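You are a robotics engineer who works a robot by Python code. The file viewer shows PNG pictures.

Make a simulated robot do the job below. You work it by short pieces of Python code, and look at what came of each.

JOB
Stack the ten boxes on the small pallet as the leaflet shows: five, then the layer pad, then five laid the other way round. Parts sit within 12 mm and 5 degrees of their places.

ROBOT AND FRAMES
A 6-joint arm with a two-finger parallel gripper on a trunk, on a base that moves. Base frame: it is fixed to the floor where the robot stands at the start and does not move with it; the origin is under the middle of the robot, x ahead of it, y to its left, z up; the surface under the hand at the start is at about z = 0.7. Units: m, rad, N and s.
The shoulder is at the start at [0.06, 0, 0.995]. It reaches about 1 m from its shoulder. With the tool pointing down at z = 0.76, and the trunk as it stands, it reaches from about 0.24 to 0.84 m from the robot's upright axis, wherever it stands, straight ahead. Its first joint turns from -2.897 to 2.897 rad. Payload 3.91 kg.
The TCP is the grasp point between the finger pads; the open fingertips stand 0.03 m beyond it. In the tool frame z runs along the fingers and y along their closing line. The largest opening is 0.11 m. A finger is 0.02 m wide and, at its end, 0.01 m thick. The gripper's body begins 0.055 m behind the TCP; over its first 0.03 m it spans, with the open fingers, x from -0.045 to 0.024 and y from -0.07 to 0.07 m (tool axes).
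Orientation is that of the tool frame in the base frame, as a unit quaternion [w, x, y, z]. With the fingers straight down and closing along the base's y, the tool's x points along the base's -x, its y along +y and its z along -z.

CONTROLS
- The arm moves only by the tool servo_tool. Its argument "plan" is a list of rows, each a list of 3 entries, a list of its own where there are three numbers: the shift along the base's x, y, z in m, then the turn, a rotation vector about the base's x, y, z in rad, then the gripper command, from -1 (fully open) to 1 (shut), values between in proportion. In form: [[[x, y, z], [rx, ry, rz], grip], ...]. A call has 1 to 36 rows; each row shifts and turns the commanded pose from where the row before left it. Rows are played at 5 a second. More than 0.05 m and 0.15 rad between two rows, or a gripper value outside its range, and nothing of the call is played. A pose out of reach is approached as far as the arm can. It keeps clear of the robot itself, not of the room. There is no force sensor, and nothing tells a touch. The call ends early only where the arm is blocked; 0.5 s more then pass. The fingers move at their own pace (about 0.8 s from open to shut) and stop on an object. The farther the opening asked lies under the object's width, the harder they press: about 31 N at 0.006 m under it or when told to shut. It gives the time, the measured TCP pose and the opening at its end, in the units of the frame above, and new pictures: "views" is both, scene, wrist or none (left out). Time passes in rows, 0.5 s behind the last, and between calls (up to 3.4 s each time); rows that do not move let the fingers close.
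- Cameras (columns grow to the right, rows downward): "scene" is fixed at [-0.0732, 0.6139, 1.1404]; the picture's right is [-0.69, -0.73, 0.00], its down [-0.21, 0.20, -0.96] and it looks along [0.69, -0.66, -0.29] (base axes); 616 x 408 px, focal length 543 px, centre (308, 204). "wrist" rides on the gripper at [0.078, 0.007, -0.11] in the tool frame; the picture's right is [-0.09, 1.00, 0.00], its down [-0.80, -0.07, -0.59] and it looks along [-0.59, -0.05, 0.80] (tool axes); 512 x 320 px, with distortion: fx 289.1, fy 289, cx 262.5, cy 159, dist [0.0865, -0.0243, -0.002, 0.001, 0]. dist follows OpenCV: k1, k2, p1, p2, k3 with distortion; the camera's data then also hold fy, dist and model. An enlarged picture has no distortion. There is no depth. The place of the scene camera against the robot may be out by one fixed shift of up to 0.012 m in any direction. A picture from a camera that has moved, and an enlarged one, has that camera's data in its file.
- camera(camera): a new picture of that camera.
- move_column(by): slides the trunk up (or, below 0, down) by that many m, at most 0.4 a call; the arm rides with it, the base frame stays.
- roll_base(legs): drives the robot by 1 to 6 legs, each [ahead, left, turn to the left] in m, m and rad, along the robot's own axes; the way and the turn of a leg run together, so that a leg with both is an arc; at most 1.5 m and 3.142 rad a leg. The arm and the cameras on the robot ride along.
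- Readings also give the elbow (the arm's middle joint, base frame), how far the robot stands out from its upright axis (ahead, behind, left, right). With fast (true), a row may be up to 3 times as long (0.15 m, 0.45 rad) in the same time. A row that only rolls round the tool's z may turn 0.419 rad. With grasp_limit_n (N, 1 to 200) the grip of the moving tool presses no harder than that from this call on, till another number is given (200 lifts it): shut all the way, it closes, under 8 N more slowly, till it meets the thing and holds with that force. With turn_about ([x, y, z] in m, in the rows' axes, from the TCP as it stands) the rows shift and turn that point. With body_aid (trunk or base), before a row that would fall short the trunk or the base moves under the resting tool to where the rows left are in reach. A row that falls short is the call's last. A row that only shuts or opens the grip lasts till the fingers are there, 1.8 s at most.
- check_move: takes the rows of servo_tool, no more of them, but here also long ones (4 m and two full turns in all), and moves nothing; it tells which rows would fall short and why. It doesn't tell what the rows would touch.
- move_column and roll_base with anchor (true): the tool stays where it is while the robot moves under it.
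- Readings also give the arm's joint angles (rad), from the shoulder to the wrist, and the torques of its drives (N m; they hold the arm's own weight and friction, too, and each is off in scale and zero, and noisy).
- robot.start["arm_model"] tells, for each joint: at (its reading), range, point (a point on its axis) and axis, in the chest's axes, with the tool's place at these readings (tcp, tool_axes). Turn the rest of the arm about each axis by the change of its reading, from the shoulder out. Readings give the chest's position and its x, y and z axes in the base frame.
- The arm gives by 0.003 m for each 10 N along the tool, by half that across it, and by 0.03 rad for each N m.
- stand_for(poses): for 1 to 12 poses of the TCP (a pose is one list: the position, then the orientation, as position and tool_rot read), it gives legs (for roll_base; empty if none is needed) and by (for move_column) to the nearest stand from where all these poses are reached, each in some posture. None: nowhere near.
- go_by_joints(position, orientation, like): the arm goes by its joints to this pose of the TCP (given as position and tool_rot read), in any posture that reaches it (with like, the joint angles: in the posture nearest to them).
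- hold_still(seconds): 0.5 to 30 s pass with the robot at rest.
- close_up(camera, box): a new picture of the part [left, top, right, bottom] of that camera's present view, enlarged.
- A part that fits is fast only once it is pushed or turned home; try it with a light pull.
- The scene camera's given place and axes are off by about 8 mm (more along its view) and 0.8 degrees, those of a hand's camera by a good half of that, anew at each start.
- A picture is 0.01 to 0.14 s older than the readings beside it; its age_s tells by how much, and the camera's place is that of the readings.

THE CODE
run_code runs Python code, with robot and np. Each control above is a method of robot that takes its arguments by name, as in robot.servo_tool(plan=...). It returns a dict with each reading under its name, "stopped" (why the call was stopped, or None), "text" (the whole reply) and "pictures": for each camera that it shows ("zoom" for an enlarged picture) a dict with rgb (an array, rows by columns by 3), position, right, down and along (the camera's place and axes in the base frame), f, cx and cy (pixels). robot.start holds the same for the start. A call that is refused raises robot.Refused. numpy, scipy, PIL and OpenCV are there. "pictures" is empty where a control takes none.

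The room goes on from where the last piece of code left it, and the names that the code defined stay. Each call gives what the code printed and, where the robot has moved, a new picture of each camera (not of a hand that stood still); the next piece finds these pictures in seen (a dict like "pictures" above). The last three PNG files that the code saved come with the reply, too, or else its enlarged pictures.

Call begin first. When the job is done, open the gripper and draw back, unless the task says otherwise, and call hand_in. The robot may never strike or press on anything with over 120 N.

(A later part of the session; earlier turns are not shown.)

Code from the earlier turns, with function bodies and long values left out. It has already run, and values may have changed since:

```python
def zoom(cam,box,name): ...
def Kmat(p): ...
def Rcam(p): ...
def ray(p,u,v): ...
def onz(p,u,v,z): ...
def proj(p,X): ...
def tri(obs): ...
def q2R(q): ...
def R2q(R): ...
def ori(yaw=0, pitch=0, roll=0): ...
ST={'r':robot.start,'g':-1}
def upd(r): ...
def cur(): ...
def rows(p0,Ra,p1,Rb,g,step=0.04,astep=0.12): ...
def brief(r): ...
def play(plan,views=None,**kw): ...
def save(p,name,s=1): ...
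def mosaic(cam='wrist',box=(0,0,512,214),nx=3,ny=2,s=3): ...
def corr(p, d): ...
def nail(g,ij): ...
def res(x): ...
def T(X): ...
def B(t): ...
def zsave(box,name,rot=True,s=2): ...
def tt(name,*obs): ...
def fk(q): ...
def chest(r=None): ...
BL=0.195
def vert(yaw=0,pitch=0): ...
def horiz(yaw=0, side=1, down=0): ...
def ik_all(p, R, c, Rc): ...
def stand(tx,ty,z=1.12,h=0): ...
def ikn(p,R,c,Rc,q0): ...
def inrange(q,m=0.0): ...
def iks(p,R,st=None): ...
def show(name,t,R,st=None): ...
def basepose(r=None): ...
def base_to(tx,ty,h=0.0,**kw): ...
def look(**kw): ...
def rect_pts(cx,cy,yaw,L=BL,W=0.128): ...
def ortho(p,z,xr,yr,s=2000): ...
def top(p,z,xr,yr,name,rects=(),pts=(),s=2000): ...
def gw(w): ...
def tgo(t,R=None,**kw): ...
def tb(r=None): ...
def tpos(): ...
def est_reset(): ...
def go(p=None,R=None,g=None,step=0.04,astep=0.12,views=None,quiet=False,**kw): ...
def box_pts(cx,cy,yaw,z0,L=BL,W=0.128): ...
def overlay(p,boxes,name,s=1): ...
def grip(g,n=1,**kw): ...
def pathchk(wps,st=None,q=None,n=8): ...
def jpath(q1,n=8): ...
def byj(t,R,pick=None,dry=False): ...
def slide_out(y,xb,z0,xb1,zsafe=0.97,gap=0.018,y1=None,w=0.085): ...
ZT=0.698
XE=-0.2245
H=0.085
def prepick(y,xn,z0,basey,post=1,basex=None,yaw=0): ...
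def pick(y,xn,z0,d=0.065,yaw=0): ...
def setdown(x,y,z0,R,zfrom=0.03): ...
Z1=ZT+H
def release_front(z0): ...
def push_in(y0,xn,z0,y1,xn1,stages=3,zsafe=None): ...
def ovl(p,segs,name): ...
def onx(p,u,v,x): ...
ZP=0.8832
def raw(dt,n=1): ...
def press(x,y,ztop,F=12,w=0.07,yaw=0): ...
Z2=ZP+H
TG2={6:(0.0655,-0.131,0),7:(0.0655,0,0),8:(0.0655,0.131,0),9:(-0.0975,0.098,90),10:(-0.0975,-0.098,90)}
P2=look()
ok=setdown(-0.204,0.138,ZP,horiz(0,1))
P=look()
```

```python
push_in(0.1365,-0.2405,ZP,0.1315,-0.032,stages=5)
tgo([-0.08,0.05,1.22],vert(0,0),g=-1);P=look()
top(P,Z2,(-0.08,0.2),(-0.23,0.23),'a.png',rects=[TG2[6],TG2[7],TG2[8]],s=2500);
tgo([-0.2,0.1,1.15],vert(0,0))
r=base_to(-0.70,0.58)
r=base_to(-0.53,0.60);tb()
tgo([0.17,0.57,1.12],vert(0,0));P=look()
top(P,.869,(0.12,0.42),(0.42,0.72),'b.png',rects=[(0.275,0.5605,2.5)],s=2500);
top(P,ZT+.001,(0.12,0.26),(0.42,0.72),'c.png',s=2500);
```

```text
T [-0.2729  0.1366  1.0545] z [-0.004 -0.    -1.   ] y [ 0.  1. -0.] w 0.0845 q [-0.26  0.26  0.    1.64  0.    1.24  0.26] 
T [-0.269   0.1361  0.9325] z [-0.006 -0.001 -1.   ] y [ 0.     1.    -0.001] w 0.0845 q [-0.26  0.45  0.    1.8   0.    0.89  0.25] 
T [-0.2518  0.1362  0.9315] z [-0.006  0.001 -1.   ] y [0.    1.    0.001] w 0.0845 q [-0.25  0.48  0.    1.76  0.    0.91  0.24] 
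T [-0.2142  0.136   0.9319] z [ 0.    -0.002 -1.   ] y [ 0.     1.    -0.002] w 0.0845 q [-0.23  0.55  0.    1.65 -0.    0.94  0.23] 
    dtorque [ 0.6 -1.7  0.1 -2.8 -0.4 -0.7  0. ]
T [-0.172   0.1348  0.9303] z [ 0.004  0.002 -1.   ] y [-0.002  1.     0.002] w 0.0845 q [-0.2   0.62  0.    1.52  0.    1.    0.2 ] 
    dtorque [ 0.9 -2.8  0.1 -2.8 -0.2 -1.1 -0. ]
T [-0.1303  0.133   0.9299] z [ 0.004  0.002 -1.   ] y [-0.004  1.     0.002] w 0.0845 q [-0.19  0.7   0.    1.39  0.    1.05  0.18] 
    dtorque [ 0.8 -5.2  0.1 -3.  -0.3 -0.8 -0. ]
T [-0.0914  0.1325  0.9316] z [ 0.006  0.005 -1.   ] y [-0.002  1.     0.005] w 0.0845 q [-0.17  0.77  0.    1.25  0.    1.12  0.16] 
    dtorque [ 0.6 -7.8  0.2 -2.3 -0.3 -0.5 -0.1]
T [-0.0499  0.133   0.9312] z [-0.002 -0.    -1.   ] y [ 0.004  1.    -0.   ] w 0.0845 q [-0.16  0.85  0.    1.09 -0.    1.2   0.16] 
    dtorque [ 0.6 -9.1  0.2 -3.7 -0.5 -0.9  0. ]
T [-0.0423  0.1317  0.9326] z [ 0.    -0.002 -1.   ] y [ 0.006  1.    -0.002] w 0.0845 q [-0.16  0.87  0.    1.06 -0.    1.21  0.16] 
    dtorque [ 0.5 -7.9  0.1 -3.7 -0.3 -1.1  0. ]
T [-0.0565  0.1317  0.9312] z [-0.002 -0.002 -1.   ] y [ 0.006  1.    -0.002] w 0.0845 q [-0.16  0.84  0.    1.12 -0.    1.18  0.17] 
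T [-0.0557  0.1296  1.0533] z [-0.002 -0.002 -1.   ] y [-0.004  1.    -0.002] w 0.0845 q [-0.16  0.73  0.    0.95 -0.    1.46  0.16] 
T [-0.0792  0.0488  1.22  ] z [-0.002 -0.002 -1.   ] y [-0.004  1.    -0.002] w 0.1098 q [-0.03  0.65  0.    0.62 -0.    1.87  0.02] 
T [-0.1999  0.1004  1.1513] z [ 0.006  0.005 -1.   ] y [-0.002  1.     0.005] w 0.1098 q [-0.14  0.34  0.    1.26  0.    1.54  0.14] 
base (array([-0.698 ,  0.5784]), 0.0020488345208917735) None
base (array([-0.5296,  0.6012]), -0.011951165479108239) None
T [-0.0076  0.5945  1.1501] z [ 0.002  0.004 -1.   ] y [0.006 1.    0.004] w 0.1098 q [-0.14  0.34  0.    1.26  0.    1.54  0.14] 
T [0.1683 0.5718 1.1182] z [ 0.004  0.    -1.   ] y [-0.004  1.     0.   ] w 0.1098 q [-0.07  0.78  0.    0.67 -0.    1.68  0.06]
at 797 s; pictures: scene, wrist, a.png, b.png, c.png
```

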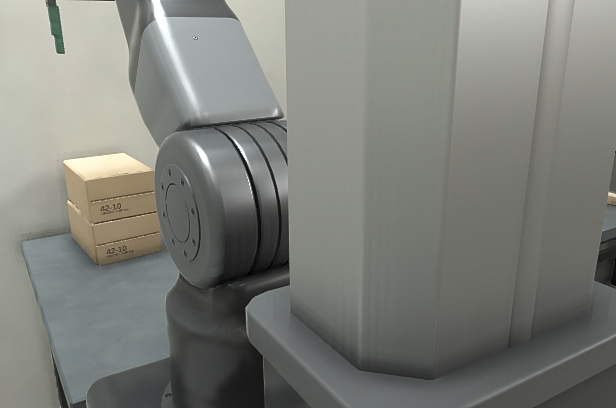

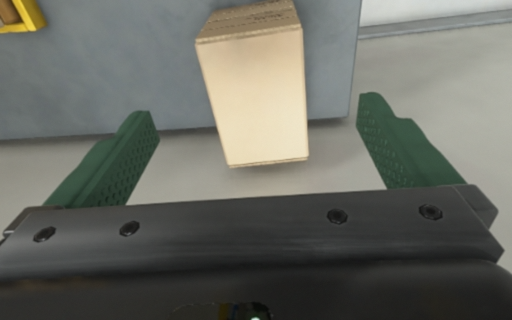

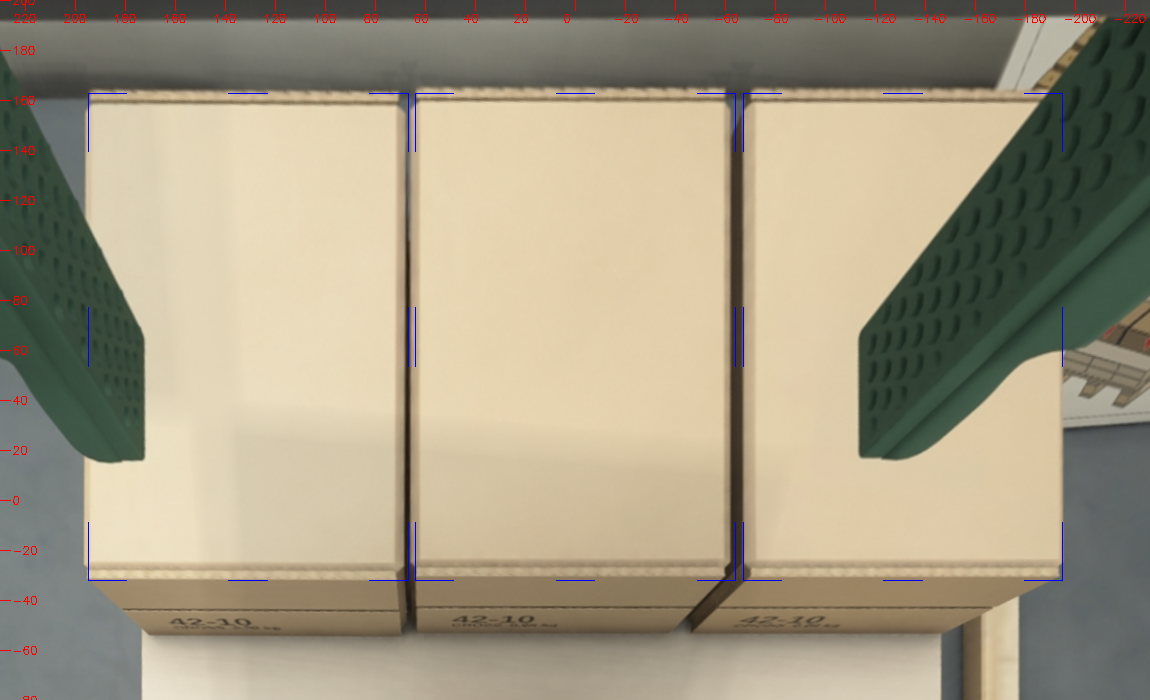

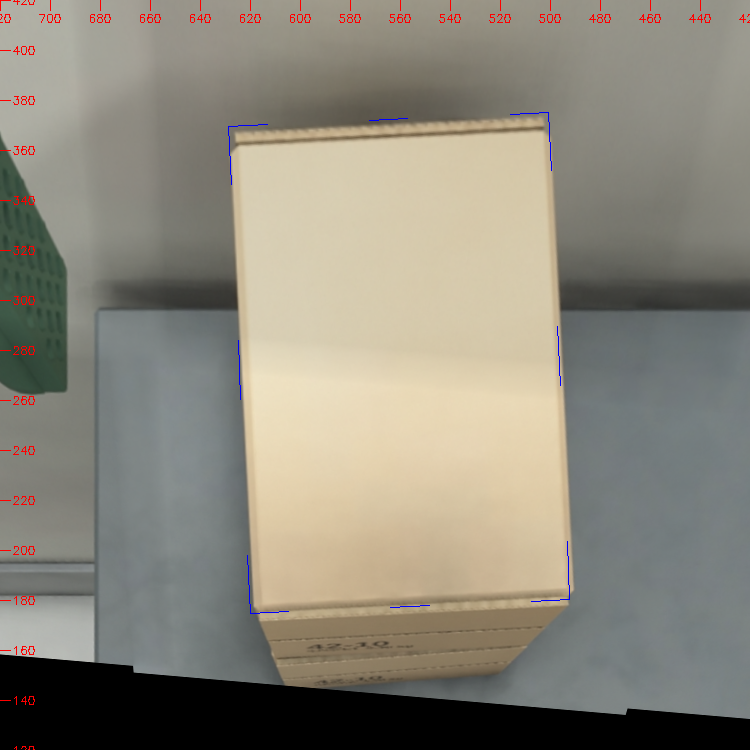

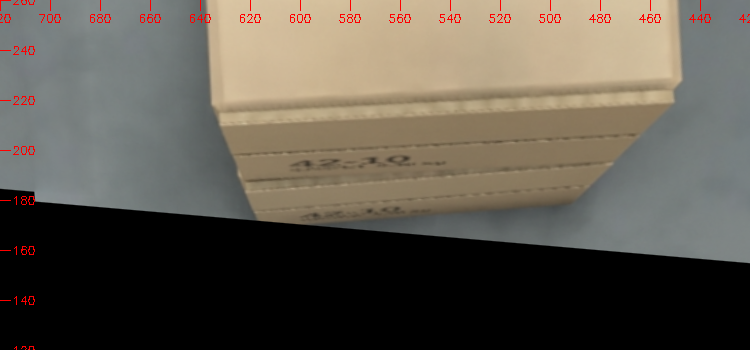

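```python
pathchk([(tpos(),vert(0)),([0.29,0.56,0.94],vert(0)),([0.29,0.56,0.89],vert(0))])
t0,lev=press(0.29,0.56,0.869,F=14)
for i in range(2):
    r=raw([-0.028,-0.001,0],5);tb();print(np.array(r['joint torques'])-t0)
raw([0,0,0.015],3);raw([0,0,0.04],1);tb()
tgo([0.10,0.57,1.12],vert(0,0),g=-1);P=look()
top(P,.869,(0.06,0.40),(0.42,0.72),'b.png',rects=[(0.2725-0.05,0.557,2.6)],s=2500);
```

```text
[0.29, 0.56, 0.94] [-0.04  1.26  0.    0.24  0.    1.63  0.03] elbow [-0.07  0.61  1.17] j6 [0.29  0.56  1.145]
  [0.29, 0.56, 0.89] [-0.04  1.29  0.    0.32  0.    1.53  0.03] elbow [-0.07  0.61  1.16] j6 [0.29  0.56  1.095]
T [0.2927 0.5596 0.9401] z [ 0.002  0.    -1.   ] y [-0.004  1.     0.   ] w 0.0696 q [-0.04  1.26  0.    0.25  0.    1.63  0.03] 
T [0.2918 0.5597 0.9068] z [ 0.002 -0.002 -1.   ] y [ 0.     1.    -0.002] w 0.0696 q [-0.04  1.27  0.    0.32 -0.    1.55  0.04] 
   z 0.9043 F -0.3
   z 0.9028 F 0.7
   z 0.9017 F 0.6
   z 0.8988 F 2.2
   z 0.8987 F 4.9
   z 0.8997 F 7.4
   z 0.8996 F 10.0
   z 0.8994 F 11.2
   z 0.8993 F 13.2
   z 0.8987 F 17.8
T [0.2629 0.5598 0.8973] z [ 0.014 -0.001 -1.   ] y [ 0.     1.    -0.001] w 0.0697 q [-0.04  1.18  0.    0.54  0.    1.41  0.04] 
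[ 0.18 15.22 -0.12  7.89  1.14  1.47  0.02]
T [0.2356 0.5587 0.8986] z [ 0.012  0.001 -1.   ] y [0.004 1.    0.001] w 0.0697 q [-0.04  1.1   0.    0.7   0.    1.33  0.04] 
[ 0.25 15.8  -0.14  7.79  1.14  1.15  0.03]
T [0.2334 0.5606 0.9439] z [ 0.002 -0.002 -1.   ] y [ 0.     1.    -0.002] w 0.0697 q [-0.05  1.05  0.    0.66 -0.    1.43  0.04] 
T [0.1015 0.5689 1.1186] z [ 0.002 -0.002 -1.   ] y [ 0.     1.    -0.002] w 0.1098 q [-0.07  0.61  0.    0.96 -0.    1.57  0.06]
at 810 s; pictures: scene, wrist, b.png
```

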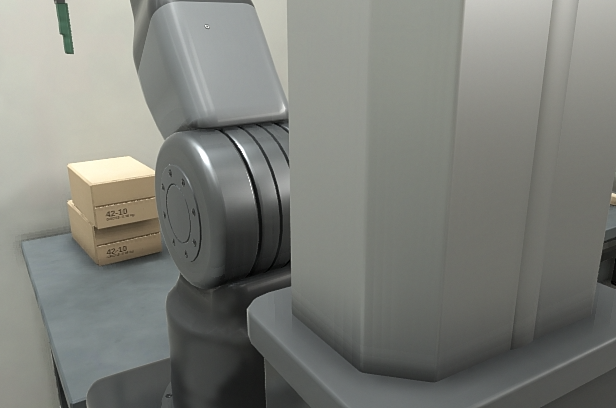

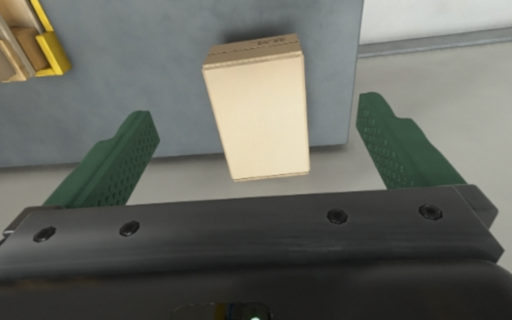

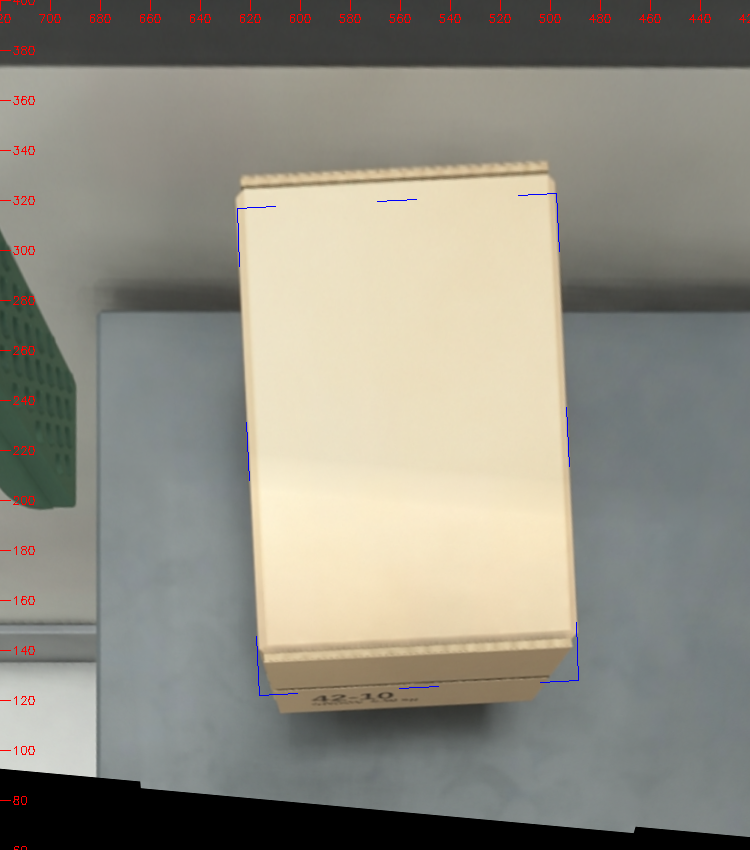

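```python
t0,lev=press(0.29,0.56,0.869,F=14)
for i in range(2):
    r=raw([-0.018,-0.001,0],4);tb();print(np.array(r['joint torques'])-t0)
raw([0,0,0.015],3);raw([0,0,0.04],1);tb()
tgo([0.07,0.57,1.12],vert(0,0),g=-1);P=look()
top(P,.869,(0.06,0.36),(0.42,0.72),'a.png',rects=[(0.2725-0.065,0.555,2.6)],s=2500);
tgo([-0.10,0.57,0.93],vert(0,-15));P=look()
top(P,ZT+.001,(0.08,0.30),(0.42,0.72),'b.png',s=2500);
```

```text
T [0.2904 0.5596 0.9416] z [-0.002 -0.002 -1.   ] y [ 0.     1.    -0.002] w 0.0699 q [-0.04  1.25  0.    0.26 -0.    1.63  0.04] 
T [0.2914 0.5591 0.9055] z [ 0.    -0.002 -1.   ] y [ 0.     1.    -0.002] w 0.0699 q [-0.04  1.28  0.    0.31 -0.    1.56  0.04] 
   z 0.9043 F -0.9
   z 0.9028 F -0.0
   z 0.9019 F -0.1
   z 0.8995 F 0.7
   z 0.8993 F 1.7
   z 0.8988 F 5.7
   z 0.8986 F 6.8
   z 0.8983 F 8.1
   z 0.8987 F 12.9
   z 0.8984 F 12.9
   z 0.8983 F 16.1
T [0.2772 0.5572 0.8985] z [ 0.012 -0.001 -1.   ] y [ 0.002  1.    -0.001] w 0.07 q [-0.04  1.22  0.    0.46  0.    1.45  0.04] 
[ 1.6  14.   -0.03  9.05  0.99  2.48 -0.08]
T [0.2556 0.558  0.8978] z [ 0.01  -0.001 -1.   ] y [ 0.002  1.    -0.001] w 0.07 q [-0.04  1.16  0.    0.58  0.    1.39  0.03] 
[ 1.4  14.66 -0.04  9.28  1.17  2.18 -0.02]
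T [0.2548 0.5573 0.9429] z [-0.004  0.002 -1.   ] y [0.002 1.    0.002] w 0.07 q [-0.04  1.12  0.    0.52  0.    1.5   0.03] 
T [0.0682 0.5705 1.1215] z [-0.002  0.002 -1.   ] y [0.004 1.    0.002] w 0.1099 q [-0.08  0.53  0.    1.08  0.    1.53  0.07] 
T [-0.1     0.5679  0.9315] z [ 0.259  0.004 -0.966] y [-0.002  1.     0.003] w 0.1099 q [-0.12  0.33  0.    2.03 -0.05  0.52  0.15]
at 827 s; pictures: scene, wrist, a.png, b.png
```

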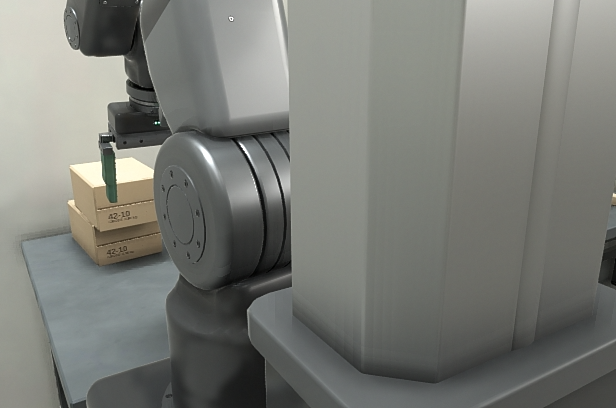

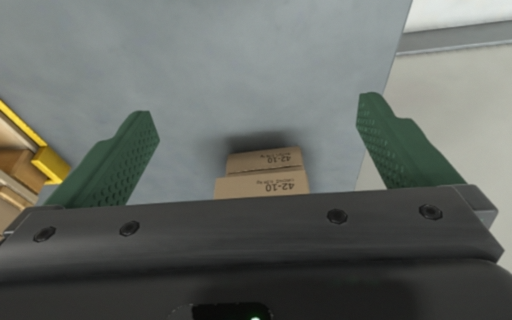

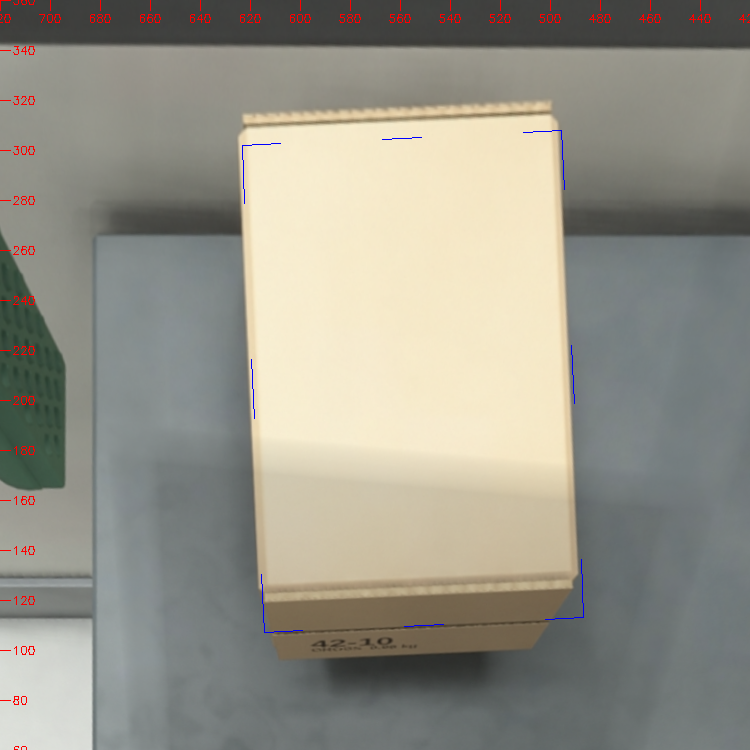

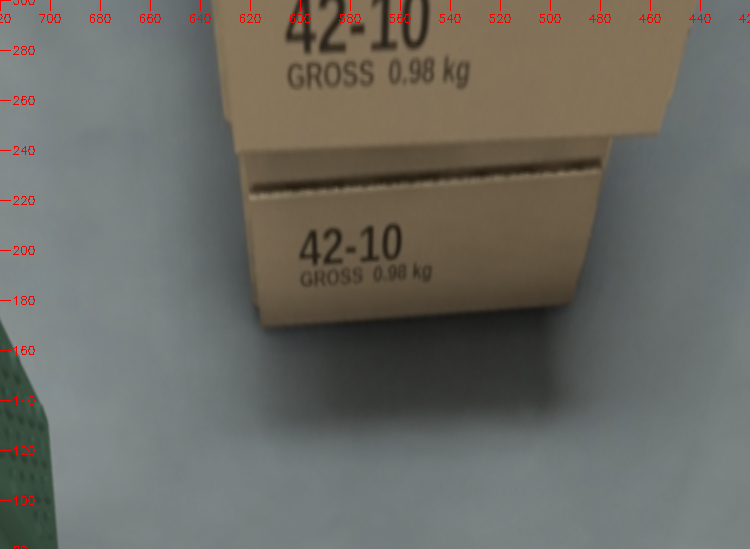

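```python
tgo([0.0,0.60,1.12],vert(0,0))
r=base_to(-0.60,0.56)
byj([0.03,0.55,1.03],horiz(0,1),lambda q:q[5]<0)
YE=2.4
tgo([0.067,0.5505,Z1+.001+H/2],horiz(YE,1),step=0.03,g=-1)
P=look();overlay(P,[(0.122+BL/2,0.557,YE,Z1+.001)],'a.png')
```

```text
T [0.     0.5986 1.1203] z [ 0.004  0.004 -1.   ] y [0.002 1.    0.004] w 0.1099 q [-0.15  0.38  0.    1.3   0.    1.46  0.14] 
base (array([-0.5997,  0.5553]), -0.01395116547910824) None
  joint path min [-0.0721  0.55    1.007 ] max [0.0614 0.5837 1.122 ]
T [0.0307 0.5492 1.0308] z [ 1.     0.003 -0.001] y [ 0.001 -0.003  1.   ] w 0.1099 q [-0.17  0.65  0.    1.93  0.18 -1.01  1.48] 
T [0.0654 0.5516 0.825 ] z [ 0.999  0.037 -0.001] y [0.001 0.003 1.   ] w 0.1099 q [-0.14  1.22  0.    1.74  0.1  -1.4   1.55]
at 836 s; pictures: scene, wrist, a.png
```

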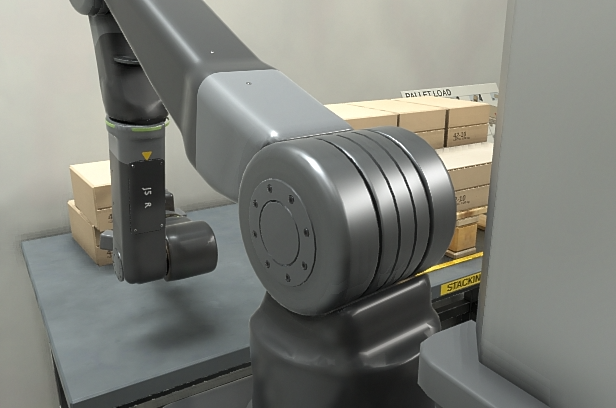

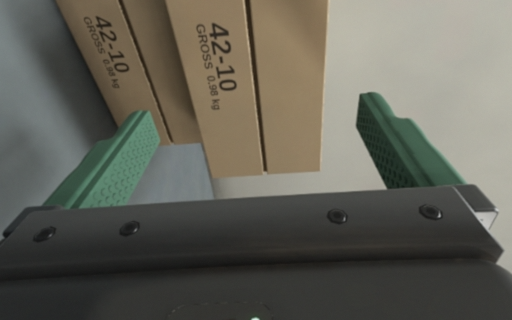

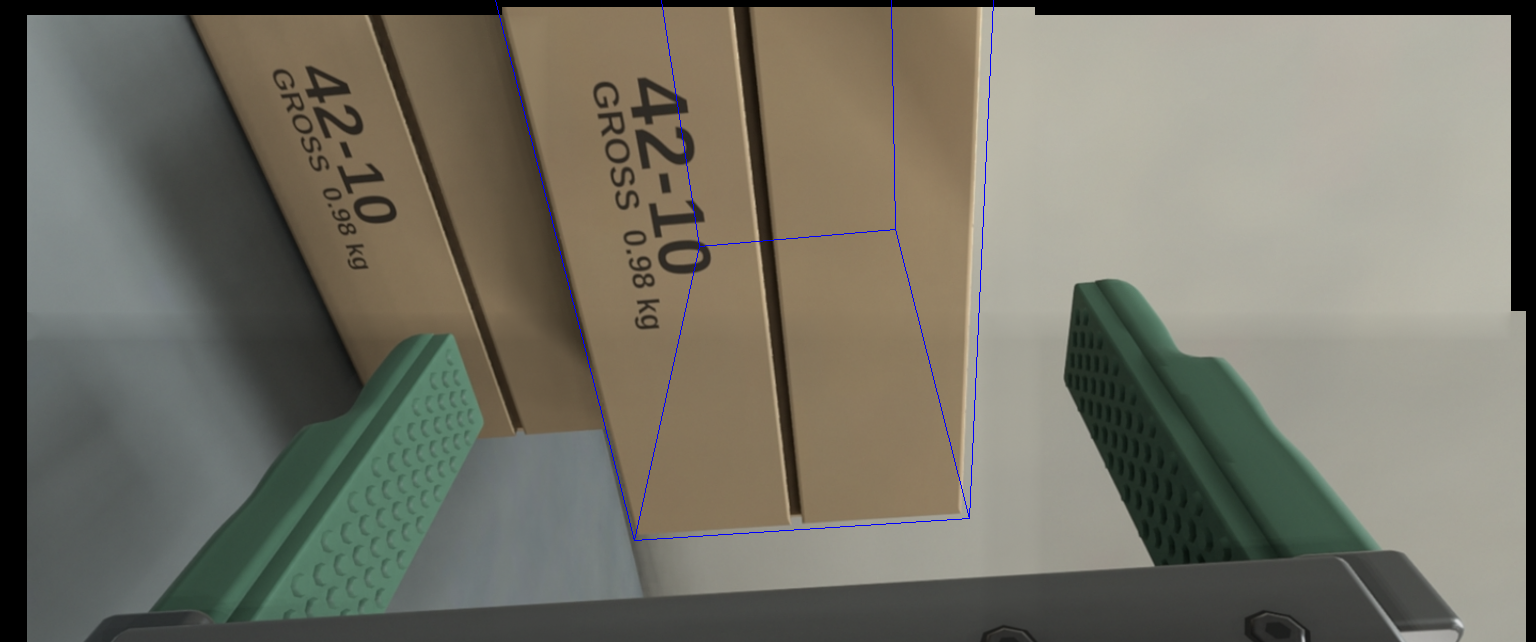

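```python
RE=horiz(YE,1);zm=Z1+.001+H/2
tgo([0.134,0.5535,zm],RE,step=0.012)
grip(1,2)
tgo([0.134,0.5535,zm+0.002],RE,step=0.005)
tgo([0.111,0.5525,zm+0.002],RE,step=0.005)
tgo([0.111,0.5525,zm],RE,step=0.005)
grip(-1,2)
tgo([0.05,0.550,zm],RE,step=0.012)
P=look();overlay(P,[(0.100+BL/2,0.556,YE,Z1+.001),(0.171+BL/2,0.559,3.5,ZT+.001)],'a.png')
```

```text
T [0.1335 0.5551 0.8275] z [ 0.999  0.037 -0.001] y [0.001 0.003 1.   ] w 0.1099 q [-0.13  1.23  0.    1.55  0.09 -1.22  1.54] 
T [0.1332 0.5549 0.8272] z [ 0.999  0.042 -0.002] y [0.002 0.002 1.   ] w 0.0836 q [-0.13  1.23  0.    1.55  0.08 -1.22  1.54] 
T [0.1331 0.555  0.8273] z [0.999 0.041 0.001] y [-0.001  0.001  1.   ] w 0.0836 q [-0.13  1.23  0.    1.55  0.08 -1.22  1.54] 
T [0.1125 0.5512 0.8275] z [ 0.999  0.043 -0.001] y [0.001 0.001 1.   ] w 0.0836 q [-0.13  1.22  0.    1.62  0.07 -1.27  1.55] 
T [0.1123 0.5514 0.8272] z [0.999 0.043 0.001] y [-0.001  0.003  1.   ] w 0.0836 q [-0.13  1.22  0.    1.61  0.08 -1.27  1.55] 
T [0.1114 0.5524 0.8255] z [0.999 0.043 0.001] y [-0.001  0.003  1.   ] w 0.1099 q [-0.13  1.23  0.    1.61  0.08 -1.27  1.55] 
T [0.0495 0.5497 0.8266] z [ 0.999  0.043 -0.001] y [0.001 0.001 1.   ] w 0.1099 q [-0.14  1.21  0.    1.79  0.09 -1.44  1.56]
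at 843 s; pictures: scene, wrist, a.png
```

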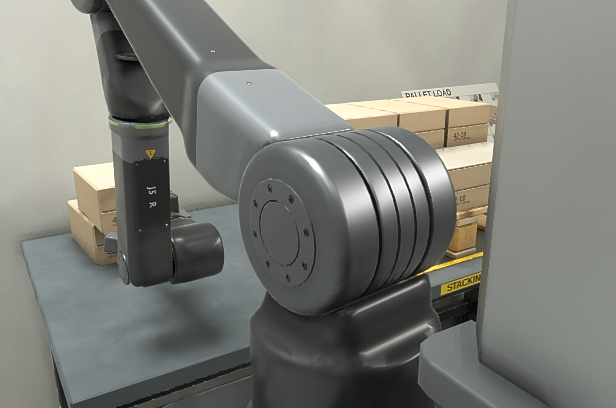

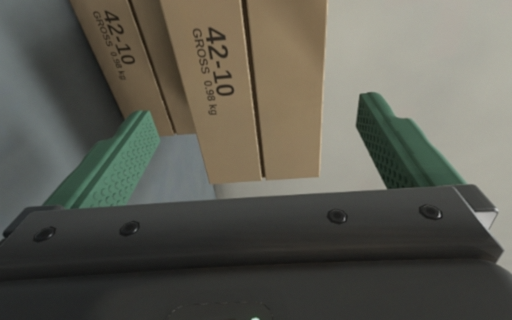

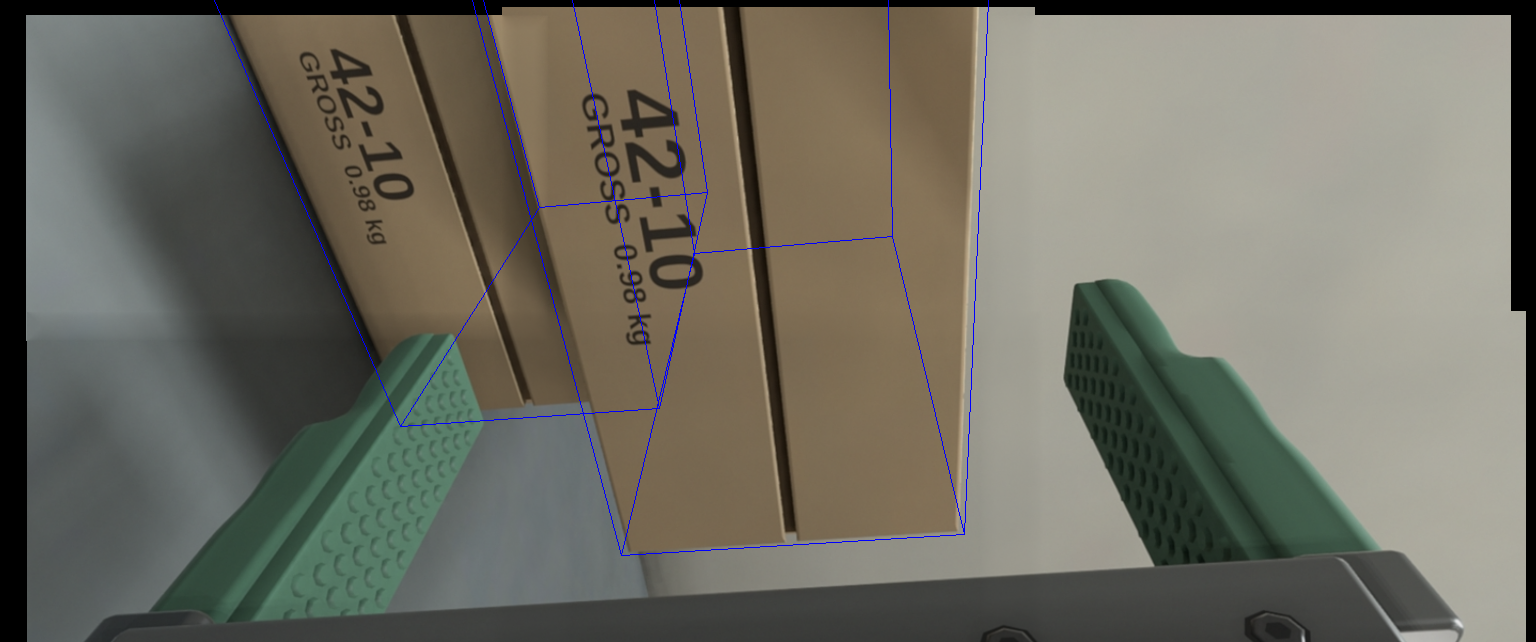

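```python
pick(0.5535,0.100,Z1+0.001,d=0.064,yaw=YE)
tgo([0.10,0.553,1.09],horiz(0,1),step=0.02)
r=base_to(-0.85,0.555);tb()
r=base_to(-0.85,-0.42);tb()
pathchk([(tpos(),horiz(0,1)),([-0.125,-0.30,1.09],horiz(90,1)),([-0.106,-0.234,1.0],horiz(90,1)),([-0.106,-0.234,0.925],horiz(90,1)),([-0.106,-0.33,0.925],horiz(90,1)),([-0.14,-0.34,1.12],horiz(90,1))]);
```

```text
T [0.134  0.5525 0.8268] z [0.999 0.043 0.001] y [-0.001  0.003  1.   ] w 0.1099 q [-0.12  1.23  0.    1.55  0.07 -1.22  1.54] 
T [0.1339 0.551  0.8269] z [ 0.999  0.041 -0.001] y [0.001 0.003 1.   ] w 0.0836 q [-0.12  1.23  0.    1.55  0.08 -1.22  1.54] 
T [0.1343 0.5532 0.8503] z [ 0.999  0.043 -0.001] y [ 0.001 -0.003  1.   ] w 0.0838 q [-0.13  1.18  0.    1.57  0.08 -1.18  1.54] 
T [0.1352 0.5526 0.8525] z [ 0.999  0.043 -0.001] y [ 0.001 -0.003  1.   ] w 0.0838 q [-0.12  1.17  0.    1.58  0.08 -1.18  1.54] 
[0.43, -30.12, -0.22, -7.77, -0.46, -3.78, -0.11]
T [0.1004 0.5531 1.0901] z [1.    0.004 0.006] y [-0.006 -0.003  1.   ] w 0.0838 q [-0.15  0.6   0.    1.7   0.19 -0.75  1.43] 
base (array([-0.8504,  0.555 ]), -0.011951165479108239) None
T [-0.1497  0.554   1.0889] z [ 1.    -0.002  0.002] y [-0.002 -0.     1.   ] w 0.0839 q [-0.15  0.61  0.    1.7   0.21 -0.74  1.41] 
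base (array([-0.8529, -0.4254]), -0.016951165479108243) None
T [-0.1535 -0.4364  1.0884] z [ 1.    -0.01   0.004] y [-0.004  0.004  1.   ] w 0.0839 q [-0.15  0.61  0.    1.7   0.21 -0.75  1.42] 
  [-0.125, -0.3, 1.09] [ 0.1   1.05  0.    1.02 -1.63 -1.68  2.63] elbow [-0.45 -0.47  1.25] j6 [-0.125 -0.505  1.09 ]
  [-0.106, -0.234, 1.0] [-0.    1.2   0.    0.98 -1.58 -1.59  2.53] elbow [-0.41 -0.43  1.2 ] j6 [-0.106 -0.439  1.   ]
  [-0.106, -0.234, 0.925] [-0.    1.32  0.    0.96 -1.58 -1.59  2.43] elbow [-0.39 -0.43  1.15] j6 [-0.106 -0.439  0.925]
  [-0.106, -0.33, 0.925] [ 0.15  1.34  0.    0.92 -1.68 -1.7   2.45] elbow [-0.39 -0.49  1.14] j6 [-0.106 -0.535  0.925]
  [-0.14, -0.34, 1.12] [ 0.17  1.    0.    1.04 -1.66 -1.74  2.67] elbow [-0.46 -0.49  1.27] j6 [-0.14  -0.545  1.12 ]
at 858 s; pictures: scene, wrist
```

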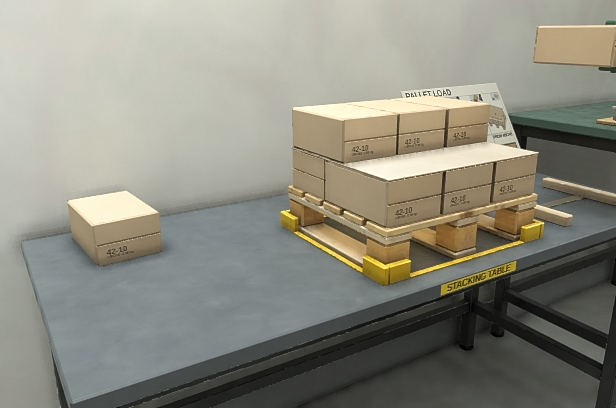

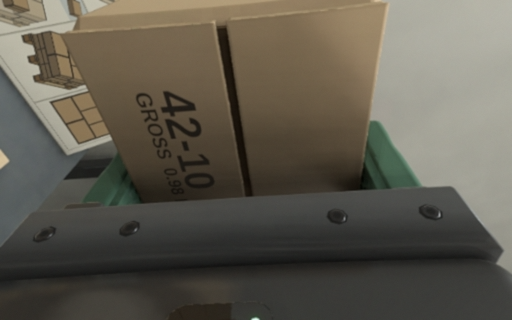

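```python
tgo([-0.125,-0.30,1.09],horiz(90,1),step=0.02,astep=0.05)
tgo([-0.107,-0.2335,1.03],horiz(90,1),step=0.015)
ok=setdown(-0.107,-0.2335,ZP,horiz(90,1));print(ok)
s1=zoom('scene',[330,70,616,250],'a.png')
```

```text
T [-0.1246 -0.2992  1.0924] z [ 0.002  1.    -0.005] y [0.005 0.005 1.   ] w 0.0839 q [ 0.1   1.05  0.    1.02 -1.63 -1.67  2.64] 
T [-0.1068 -0.2324  1.0313] z [0.001 1.    0.001] y [ 0.002 -0.001  1.   ] w 0.0839 q [-0.    1.15  0.    0.99 -1.58 -1.58  2.57] 
T [-0.1074 -0.232   0.9562] z [0.001 1.    0.001] y [ 0.002 -0.001  1.   ] w 0.0839 q [-0.    1.26  0.    0.99 -1.58 -1.58  2.46] 
T [-0.1062 -0.2316  0.931 ] z [0.001 1.    0.001] y [ 0.002 -0.001  1.   ] w 0.0839 q [-0.    1.31  0.    0.98 -1.58 -1.58  2.43] 
T [-0.1073 -0.2322  0.9262] z [0.001 1.    0.001] y [ 0.002 -0.001  1.   ] w 0.0839 q [-0.    1.31  0.    0.97 -1.58 -1.58  2.42] 
   dz 0.001 wrist torque change 0.15 j2 0.38
T [-0.1068 -0.2336  0.926 ] z [0.001 1.    0.007] y [-0.001 -0.007  1.   ] w 0.0839 q [-0.    1.32  0.    0.97 -1.58 -1.59  2.42] 
   dz -0.001 wrist torque change 0.59 j2 2.55
T [-0.1068 -0.234   0.9256] z [0.001 1.    0.012] y [-0.003 -0.012  1.   ] w 0.0838 q [-0.    1.32  0.    0.97 -1.57 -1.59  2.42] 
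   dz -0.003 wrist torque change 2.16 j2 6.69
True
at 872 s; pictures: scene, wrist, a.png
```

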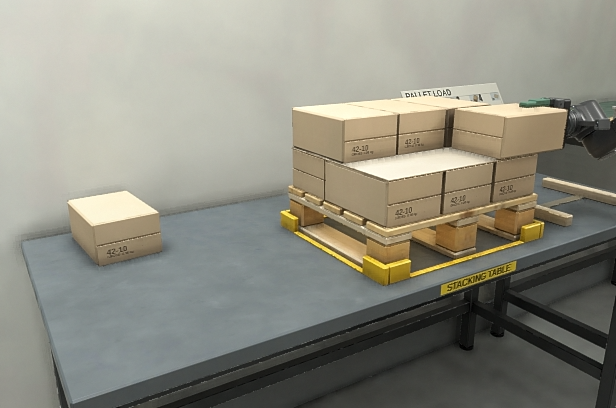

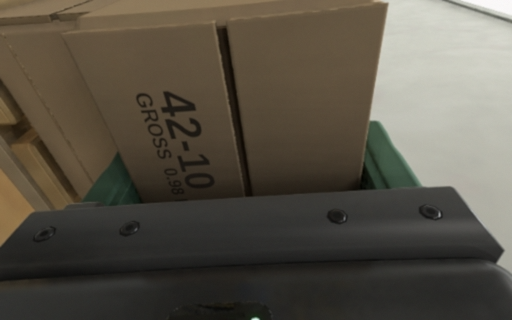

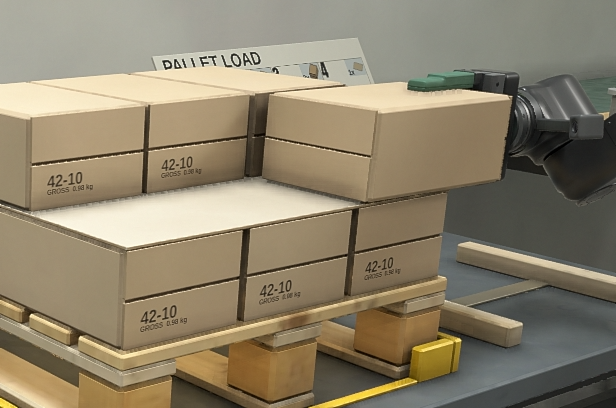

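```python
grip(-1,2)
tgo([-0.107,-0.33,ZP+H/2],horiz(90,1),step=0.014)
tgo([-0.14,-0.35,1.12],horiz(90,1),step=0.035)
pathchk([(tpos(),horiz(90,1)),([-0.28,-0.43,1.12],horiz(0,1))])
tgo([-0.28,-0.43,1.12],horiz(0,1))
byj([-0.28,-0.43,1.18],vert(0,0))
r=base_to(-0.72,-0.25)
tgo([-0.10,-0.26,1.19],vert(90,3));P=look()
top(P,Z2,(-0.2,0.04),(-0.3,0.0),'a.png',rects=[(-0.107,-0.2675+BL/2,90),TG2[6]],s=3000);
```

```text
T [-0.1085 -0.2341  0.9225] z [ 0.003  1.    -0.003] y [0.003 0.003 1.   ] w 0.1096 q [ 0.    1.32  0.    0.97 -1.59 -1.58  2.42] 
T [-0.1075 -0.3325  0.9258] z [ 0.003  1.    -0.003] y [-0.     0.003  1.   ] w 0.1096 q [ 0.15  1.33  0.    0.92 -1.68 -1.7   2.45] 
T [-0.14   -0.3517  1.1197] z [ 0.003  1.    -0.006] y [0.002 0.006 1.   ] w 0.1096 q [ 0.18  1.    0.    1.03 -1.67 -1.75  2.67] 
  [-0.28, -0.43, 1.12] [-0.21  0.32  0.    2.02  0.27 -0.79  1.38] elbow [-0.7  -0.41  1.42] j6 [-0.485 -0.43   1.12 ]
T [-0.2809 -0.4298  1.1173] z [1.    0.003 0.001] y [-0.001  0.003  1.   ] w 0.1096 q [-0.21  0.33  0.    2.02  0.26 -0.79  1.38] 
  joint path min [-0.2805 -0.4303  1.0908] max [-0.2074 -0.3885  1.18  ]
T [-0.2796 -0.4313  1.1804] z [ 0.  0. -1.] y [-0.006  1.     0.   ] w 0.1096 q [-0.14  0.46  0.    1.02  0.    1.66  0.12] 
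base (array([-0.7234, -0.2478]), 0.0020488345208917735) None
T [-0.1018 -0.2624  1.1905] z [-0.003 -0.049 -0.999] y [-1.    -0.003  0.003] w 0.1096 q [-0.12  0.58  0.    0.82 -0.05  1.74 -1.47]
at 889 s; pictures: scene, wrist, a.png
```

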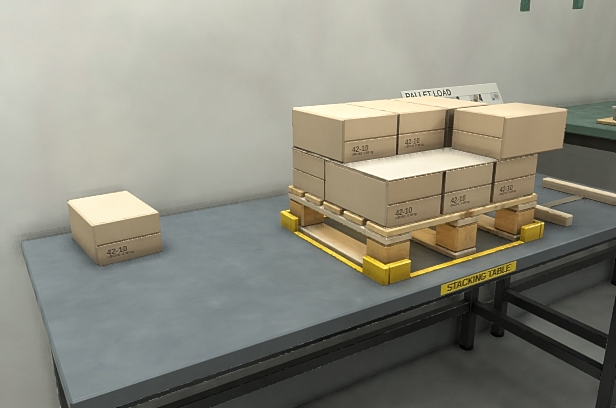

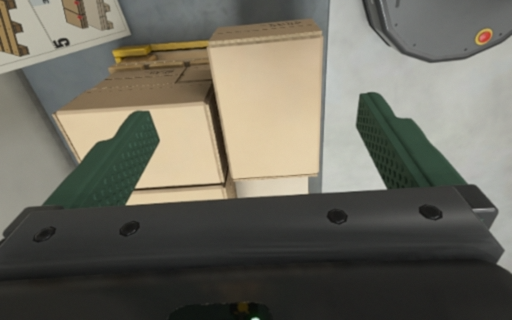

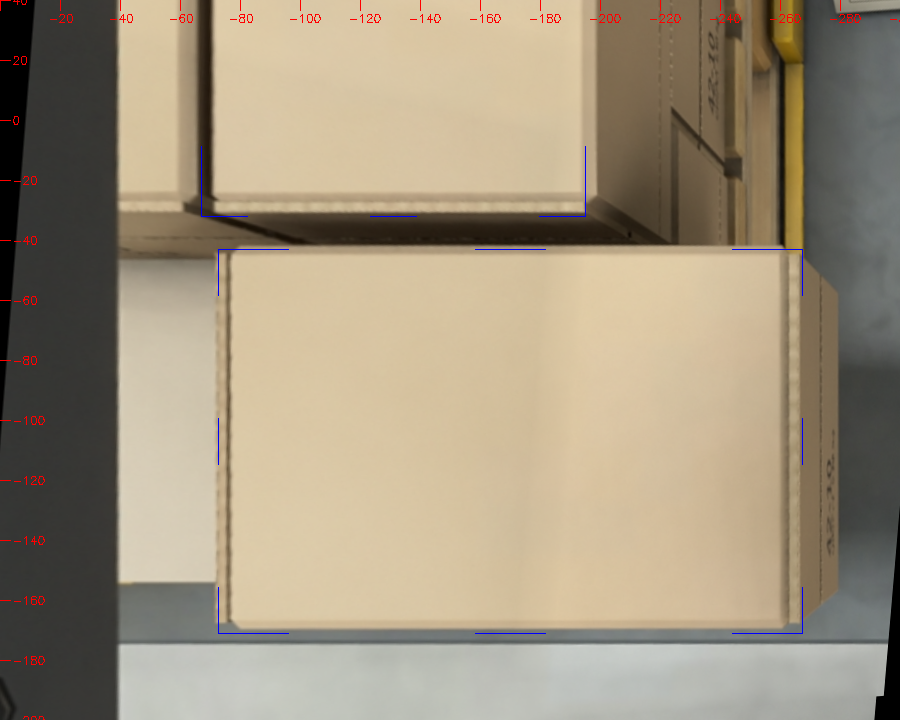

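```python
def push_side(x0,yn,z0,x1,yn1,sg):
    # sg=+1 pushes toward +y
    R=vert(90*sg);zt=z0+0.048;zs=z0+0.17
    tgo([x0,yn-sg*0.03,zs],R,g=gw(0.085))
    tgo([x0,yn-sg*0.03,zt],R,step=0.02)
    tgo([x0,yn-sg*0.011,zt],R,step=0.006);t0=np.array(ST['r']['joint torques'])
    r=tgo([x1,yn1-sg*0.018,zt],R,step=0.007);print(np.round(np.array(r['joint torques'])-t0,1))
    r=tgo([x1,yn1-sg*0.0105,zt],R,step=0.003);print(np.round(np.array(r['joint torques'])-t0,1))
    tgo([x1,yn1-sg*0.026,zt],step=0.015)
    tgo([x1,yn1-sg*0.026,zs])
push_side(-0.1055,-0.267,ZP,-0.0972,-0.1955,1)
tgo([-0.09,-0.18,1.19],vert(90,3),g=-1);P=look()
top(P,Z2,(-0.2,0.04),(-0.25,0.05),'a.png',rects=[TG2[10],TG2[6],TG2[7]],s=3000);
tgo([-0.2,-0.25,1.17],vert(0,0))
r=base_to(-0.72,0.58)
r=base_to(-0.53,0.58);tb()
tgo([0.17,0.57,1.04],vert(0,0));P=look()
top(P,Z1+.001,(0.12,0.42),(0.42,0.72),'b.png',rects=[(0.171+BL/2,0.559,3.5)],s=2500);
```

```text
T [-0.1063 -0.2959  1.0528] z [-0.002  0.001 -1.   ] y [-1.     0.003  0.002] w 0.0847 q [-0.04  0.62  0.    1.14  0.    1.38 -1.53] 
T [-0.1065 -0.2974  0.9301] z [-0.002  0.001 -1.   ] y [-1.     0.003  0.002] w 0.0847 q [-0.04  0.75  0.    1.3   0.    1.1  -1.54] 
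T [-0.1067 -0.2784  0.9313] z [-0.002  0.001 -1.   ] y [-1.     0.003  0.002] w 0.0847 q [-0.07  0.74  0.    1.3   0.    1.1  -1.5 ] 
T [-0.0965 -0.2155  0.9301] z [-0.003  0.003 -1.   ] y [-1.    -0.     0.003] w 0.0847 q [-0.18  0.76  0.    1.26  0.    1.12 -1.4 ] 
[-2.4  0.4  0.1 -0.7  0.7 -0.2  0.1]
T [-0.0966 -0.2076  0.9323] z [-0.002  0.001 -1.   ] y [-1.     0.003  0.002] w 0.0847 q [-0.19  0.76  0.    1.26  0.    1.12 -1.38] 
[-3.2 -0.1 -0.  -0.4  0.9 -0.3  0. ]
T [-0.0969 -0.2219  0.9298] z [-0.002  0.004 -1.   ] y [-1.     0.003  0.002] w 0.0847 q [-0.17  0.76  0.    1.27  0.    1.11 -1.4 ] 
T [-0.098  -0.2173  1.0524] z [-0.002  0.001 -1.   ] y [-1.     0.003  0.002] w 0.0847 q [-0.17  0.64  0.    1.11  0.    1.4  -1.4 ] 
T [-0.0896 -0.1802  1.1892] z [-0.001 -0.058 -0.998] y [-1.    -0.006  0.001] w 0.1096 q [-0.26  0.62  0.    0.76 -0.06  1.77 -1.33] 
T [-0.1984 -0.2492  1.171 ] z [-0.004 -0.004 -1.   ] y [-0.002  1.    -0.004] w 0.1096 q [-0.15  0.34  0.    1.2  -0.    1.6   0.14] 
base (array([-0.7228,  0.5771]), 0.006048834520891777) None
base (array([-0.5304,  0.5814]), 0.012048834520891755) None
T [-0.0066  0.5869  1.1699] z [-0.004 -0.002 -1.   ] y [-0.01   1.    -0.002] w 0.1096 q [-0.14  0.35  0.    1.2  -0.    1.6   0.14] 
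T [0.1701 0.5711 1.0406] z [-0.     0.002 -1.   ] y [-0.002  1.     0.002] w 0.1096 q [-0.08  0.82  0.    0.83  0.    1.49  0.08]
at 912 s; pictures: scene, wrist, a.png, b.png
```

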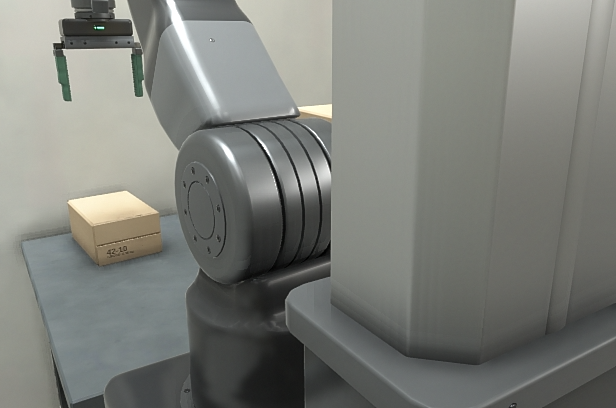

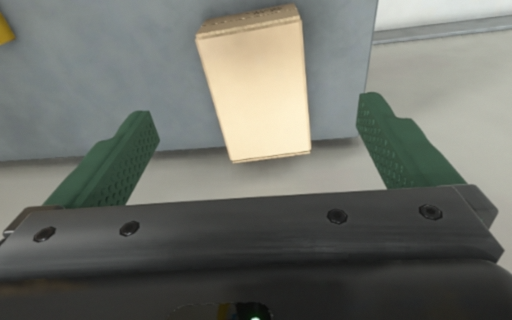

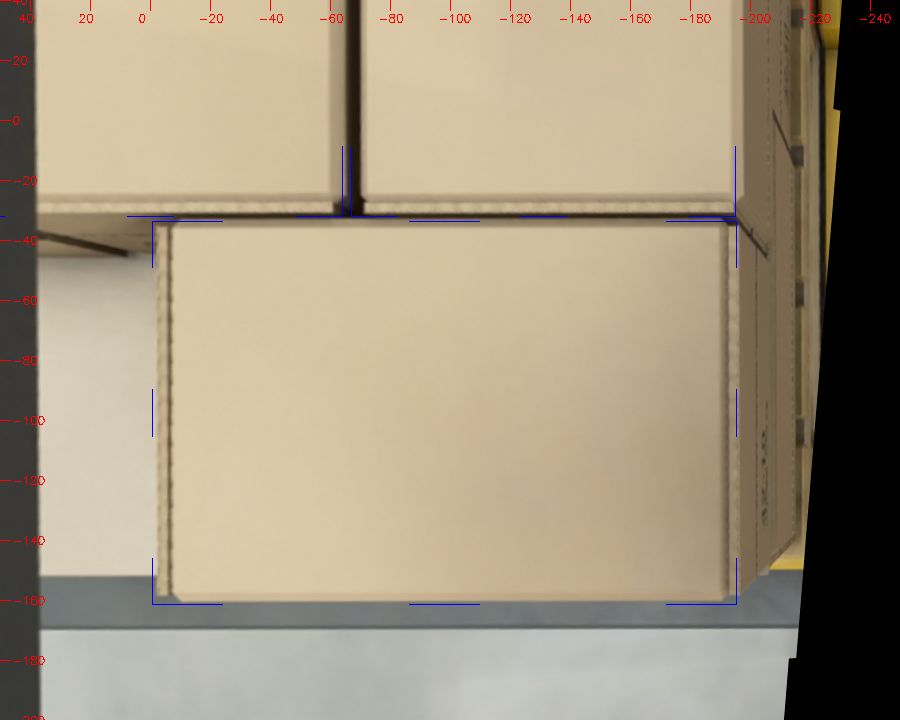

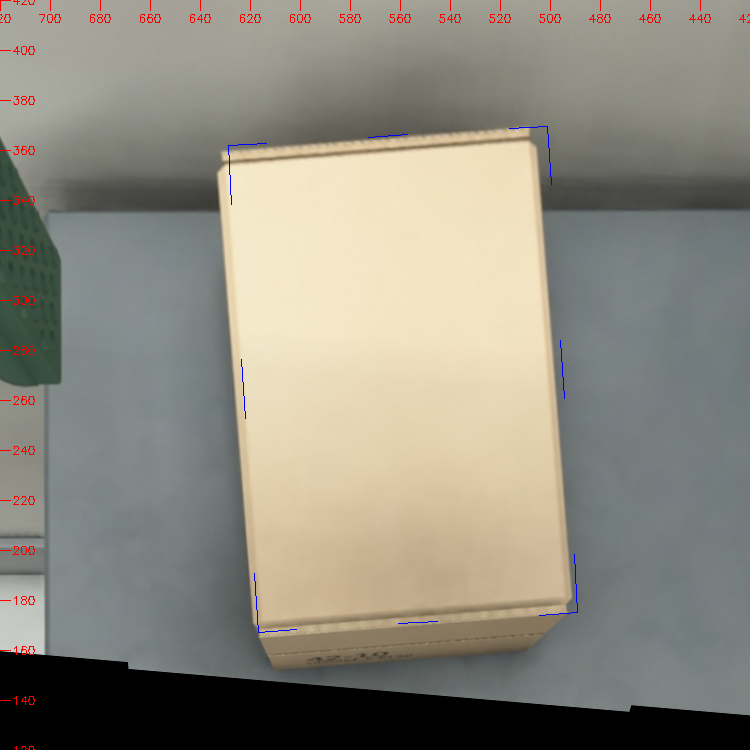

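```python
t0,lev=press(0.26,0.562,Z1+0.001,F=14)
for i in range(4):
    r=raw([-0.032,-0.006,0],5);tb();print(np.array(r['joint torques'])-t0)
raw([0,0,0.015],3);raw([0,0,0.04],1);tb()
tgo([0.05,0.55,1.04],vert(0,3),g=-1);P=look()
top(P,Z1+.001,(0.0,0.30),(0.40,0.70),'b.png',rects=[(0.267-0.123,0.54,4.4)],s=2500);
```

```text
T [0.261  0.5615 0.8546] z [-0.     0.002 -1.   ] y [-0.002  1.     0.002] w 0.0693 q [-0.05  1.22  0.    0.57  0.    1.35  0.06] 
T [0.2608 0.563  0.8201] z [-0.     0.002 -1.   ] y [-0.002  1.     0.002] w 0.0693 q [-0.06  1.26  0.    0.59  0.    1.29  0.06] 
   z 0.8195 F 0.3
   z 0.818 F 0.3
   z 0.8186 F 0.4
   z 0.815 F 0.5
   z 0.8149 F 4.3
   z 0.8147 F 5.6
   z 0.8146 F 7.5
   z 0.8145 F 9.5
   z 0.8132 F 12.8
   z 0.8131 F 14.6
T [0.2306 0.5572 0.8138] z [ 0.008  0.001 -1.   ] y [-0.004  1.     0.001] w 0.0695 q [-0.05  1.19  0.    0.76  0.    1.18  0.06] 
[ 0.23 12.75  0.19  6.35  1.02  0.78  0.03]
T [0.2001 0.5502 0.8141] z [ 0.01   0.001 -1.   ] y [-0.004  1.     0.001] w 0.0695 q [-0.04  1.12  0.    0.92  0.    1.1   0.05] 
[ 0.86 13.05  0.13  6.39  0.73  0.8  -0.04]
T [0.1666 0.5438 0.8142] z [ 0.008  0.001 -1.   ] y [-0.004  1.     0.001] w 0.0695 q [-0.04  1.06  0.    1.05  0.    1.02  0.04] 
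[ 0.92 14.76  0.07  7.05  0.97  0.95 -0.11]
T [0.135  0.5385 0.8143] z [ 0.008  0.001 -1.   ] y [-0.004  1.     0.001] w 0.0695 q [-0.03  1.    0.    1.18  0.    0.95  0.03] 
[ 1.55 15.56  0.01  8.38  0.99  1.2  -0.08]
T [0.1336 0.5392 0.8588] z [ 0.  0. -1.] y [-0.002  1.     0.   ] w 0.0696 q [-0.03  0.93  0.    1.17  0.    1.04  0.03] 
T [0.0488 0.5501 1.0422] z [-0.048 -0.003 -0.999] y [ 0.006  1.    -0.003] w 0.1101 q [-0.06  0.57  0.    1.25  0.    1.37  0.07]
at 929 s; pictures: scene, wrist, b.png
```

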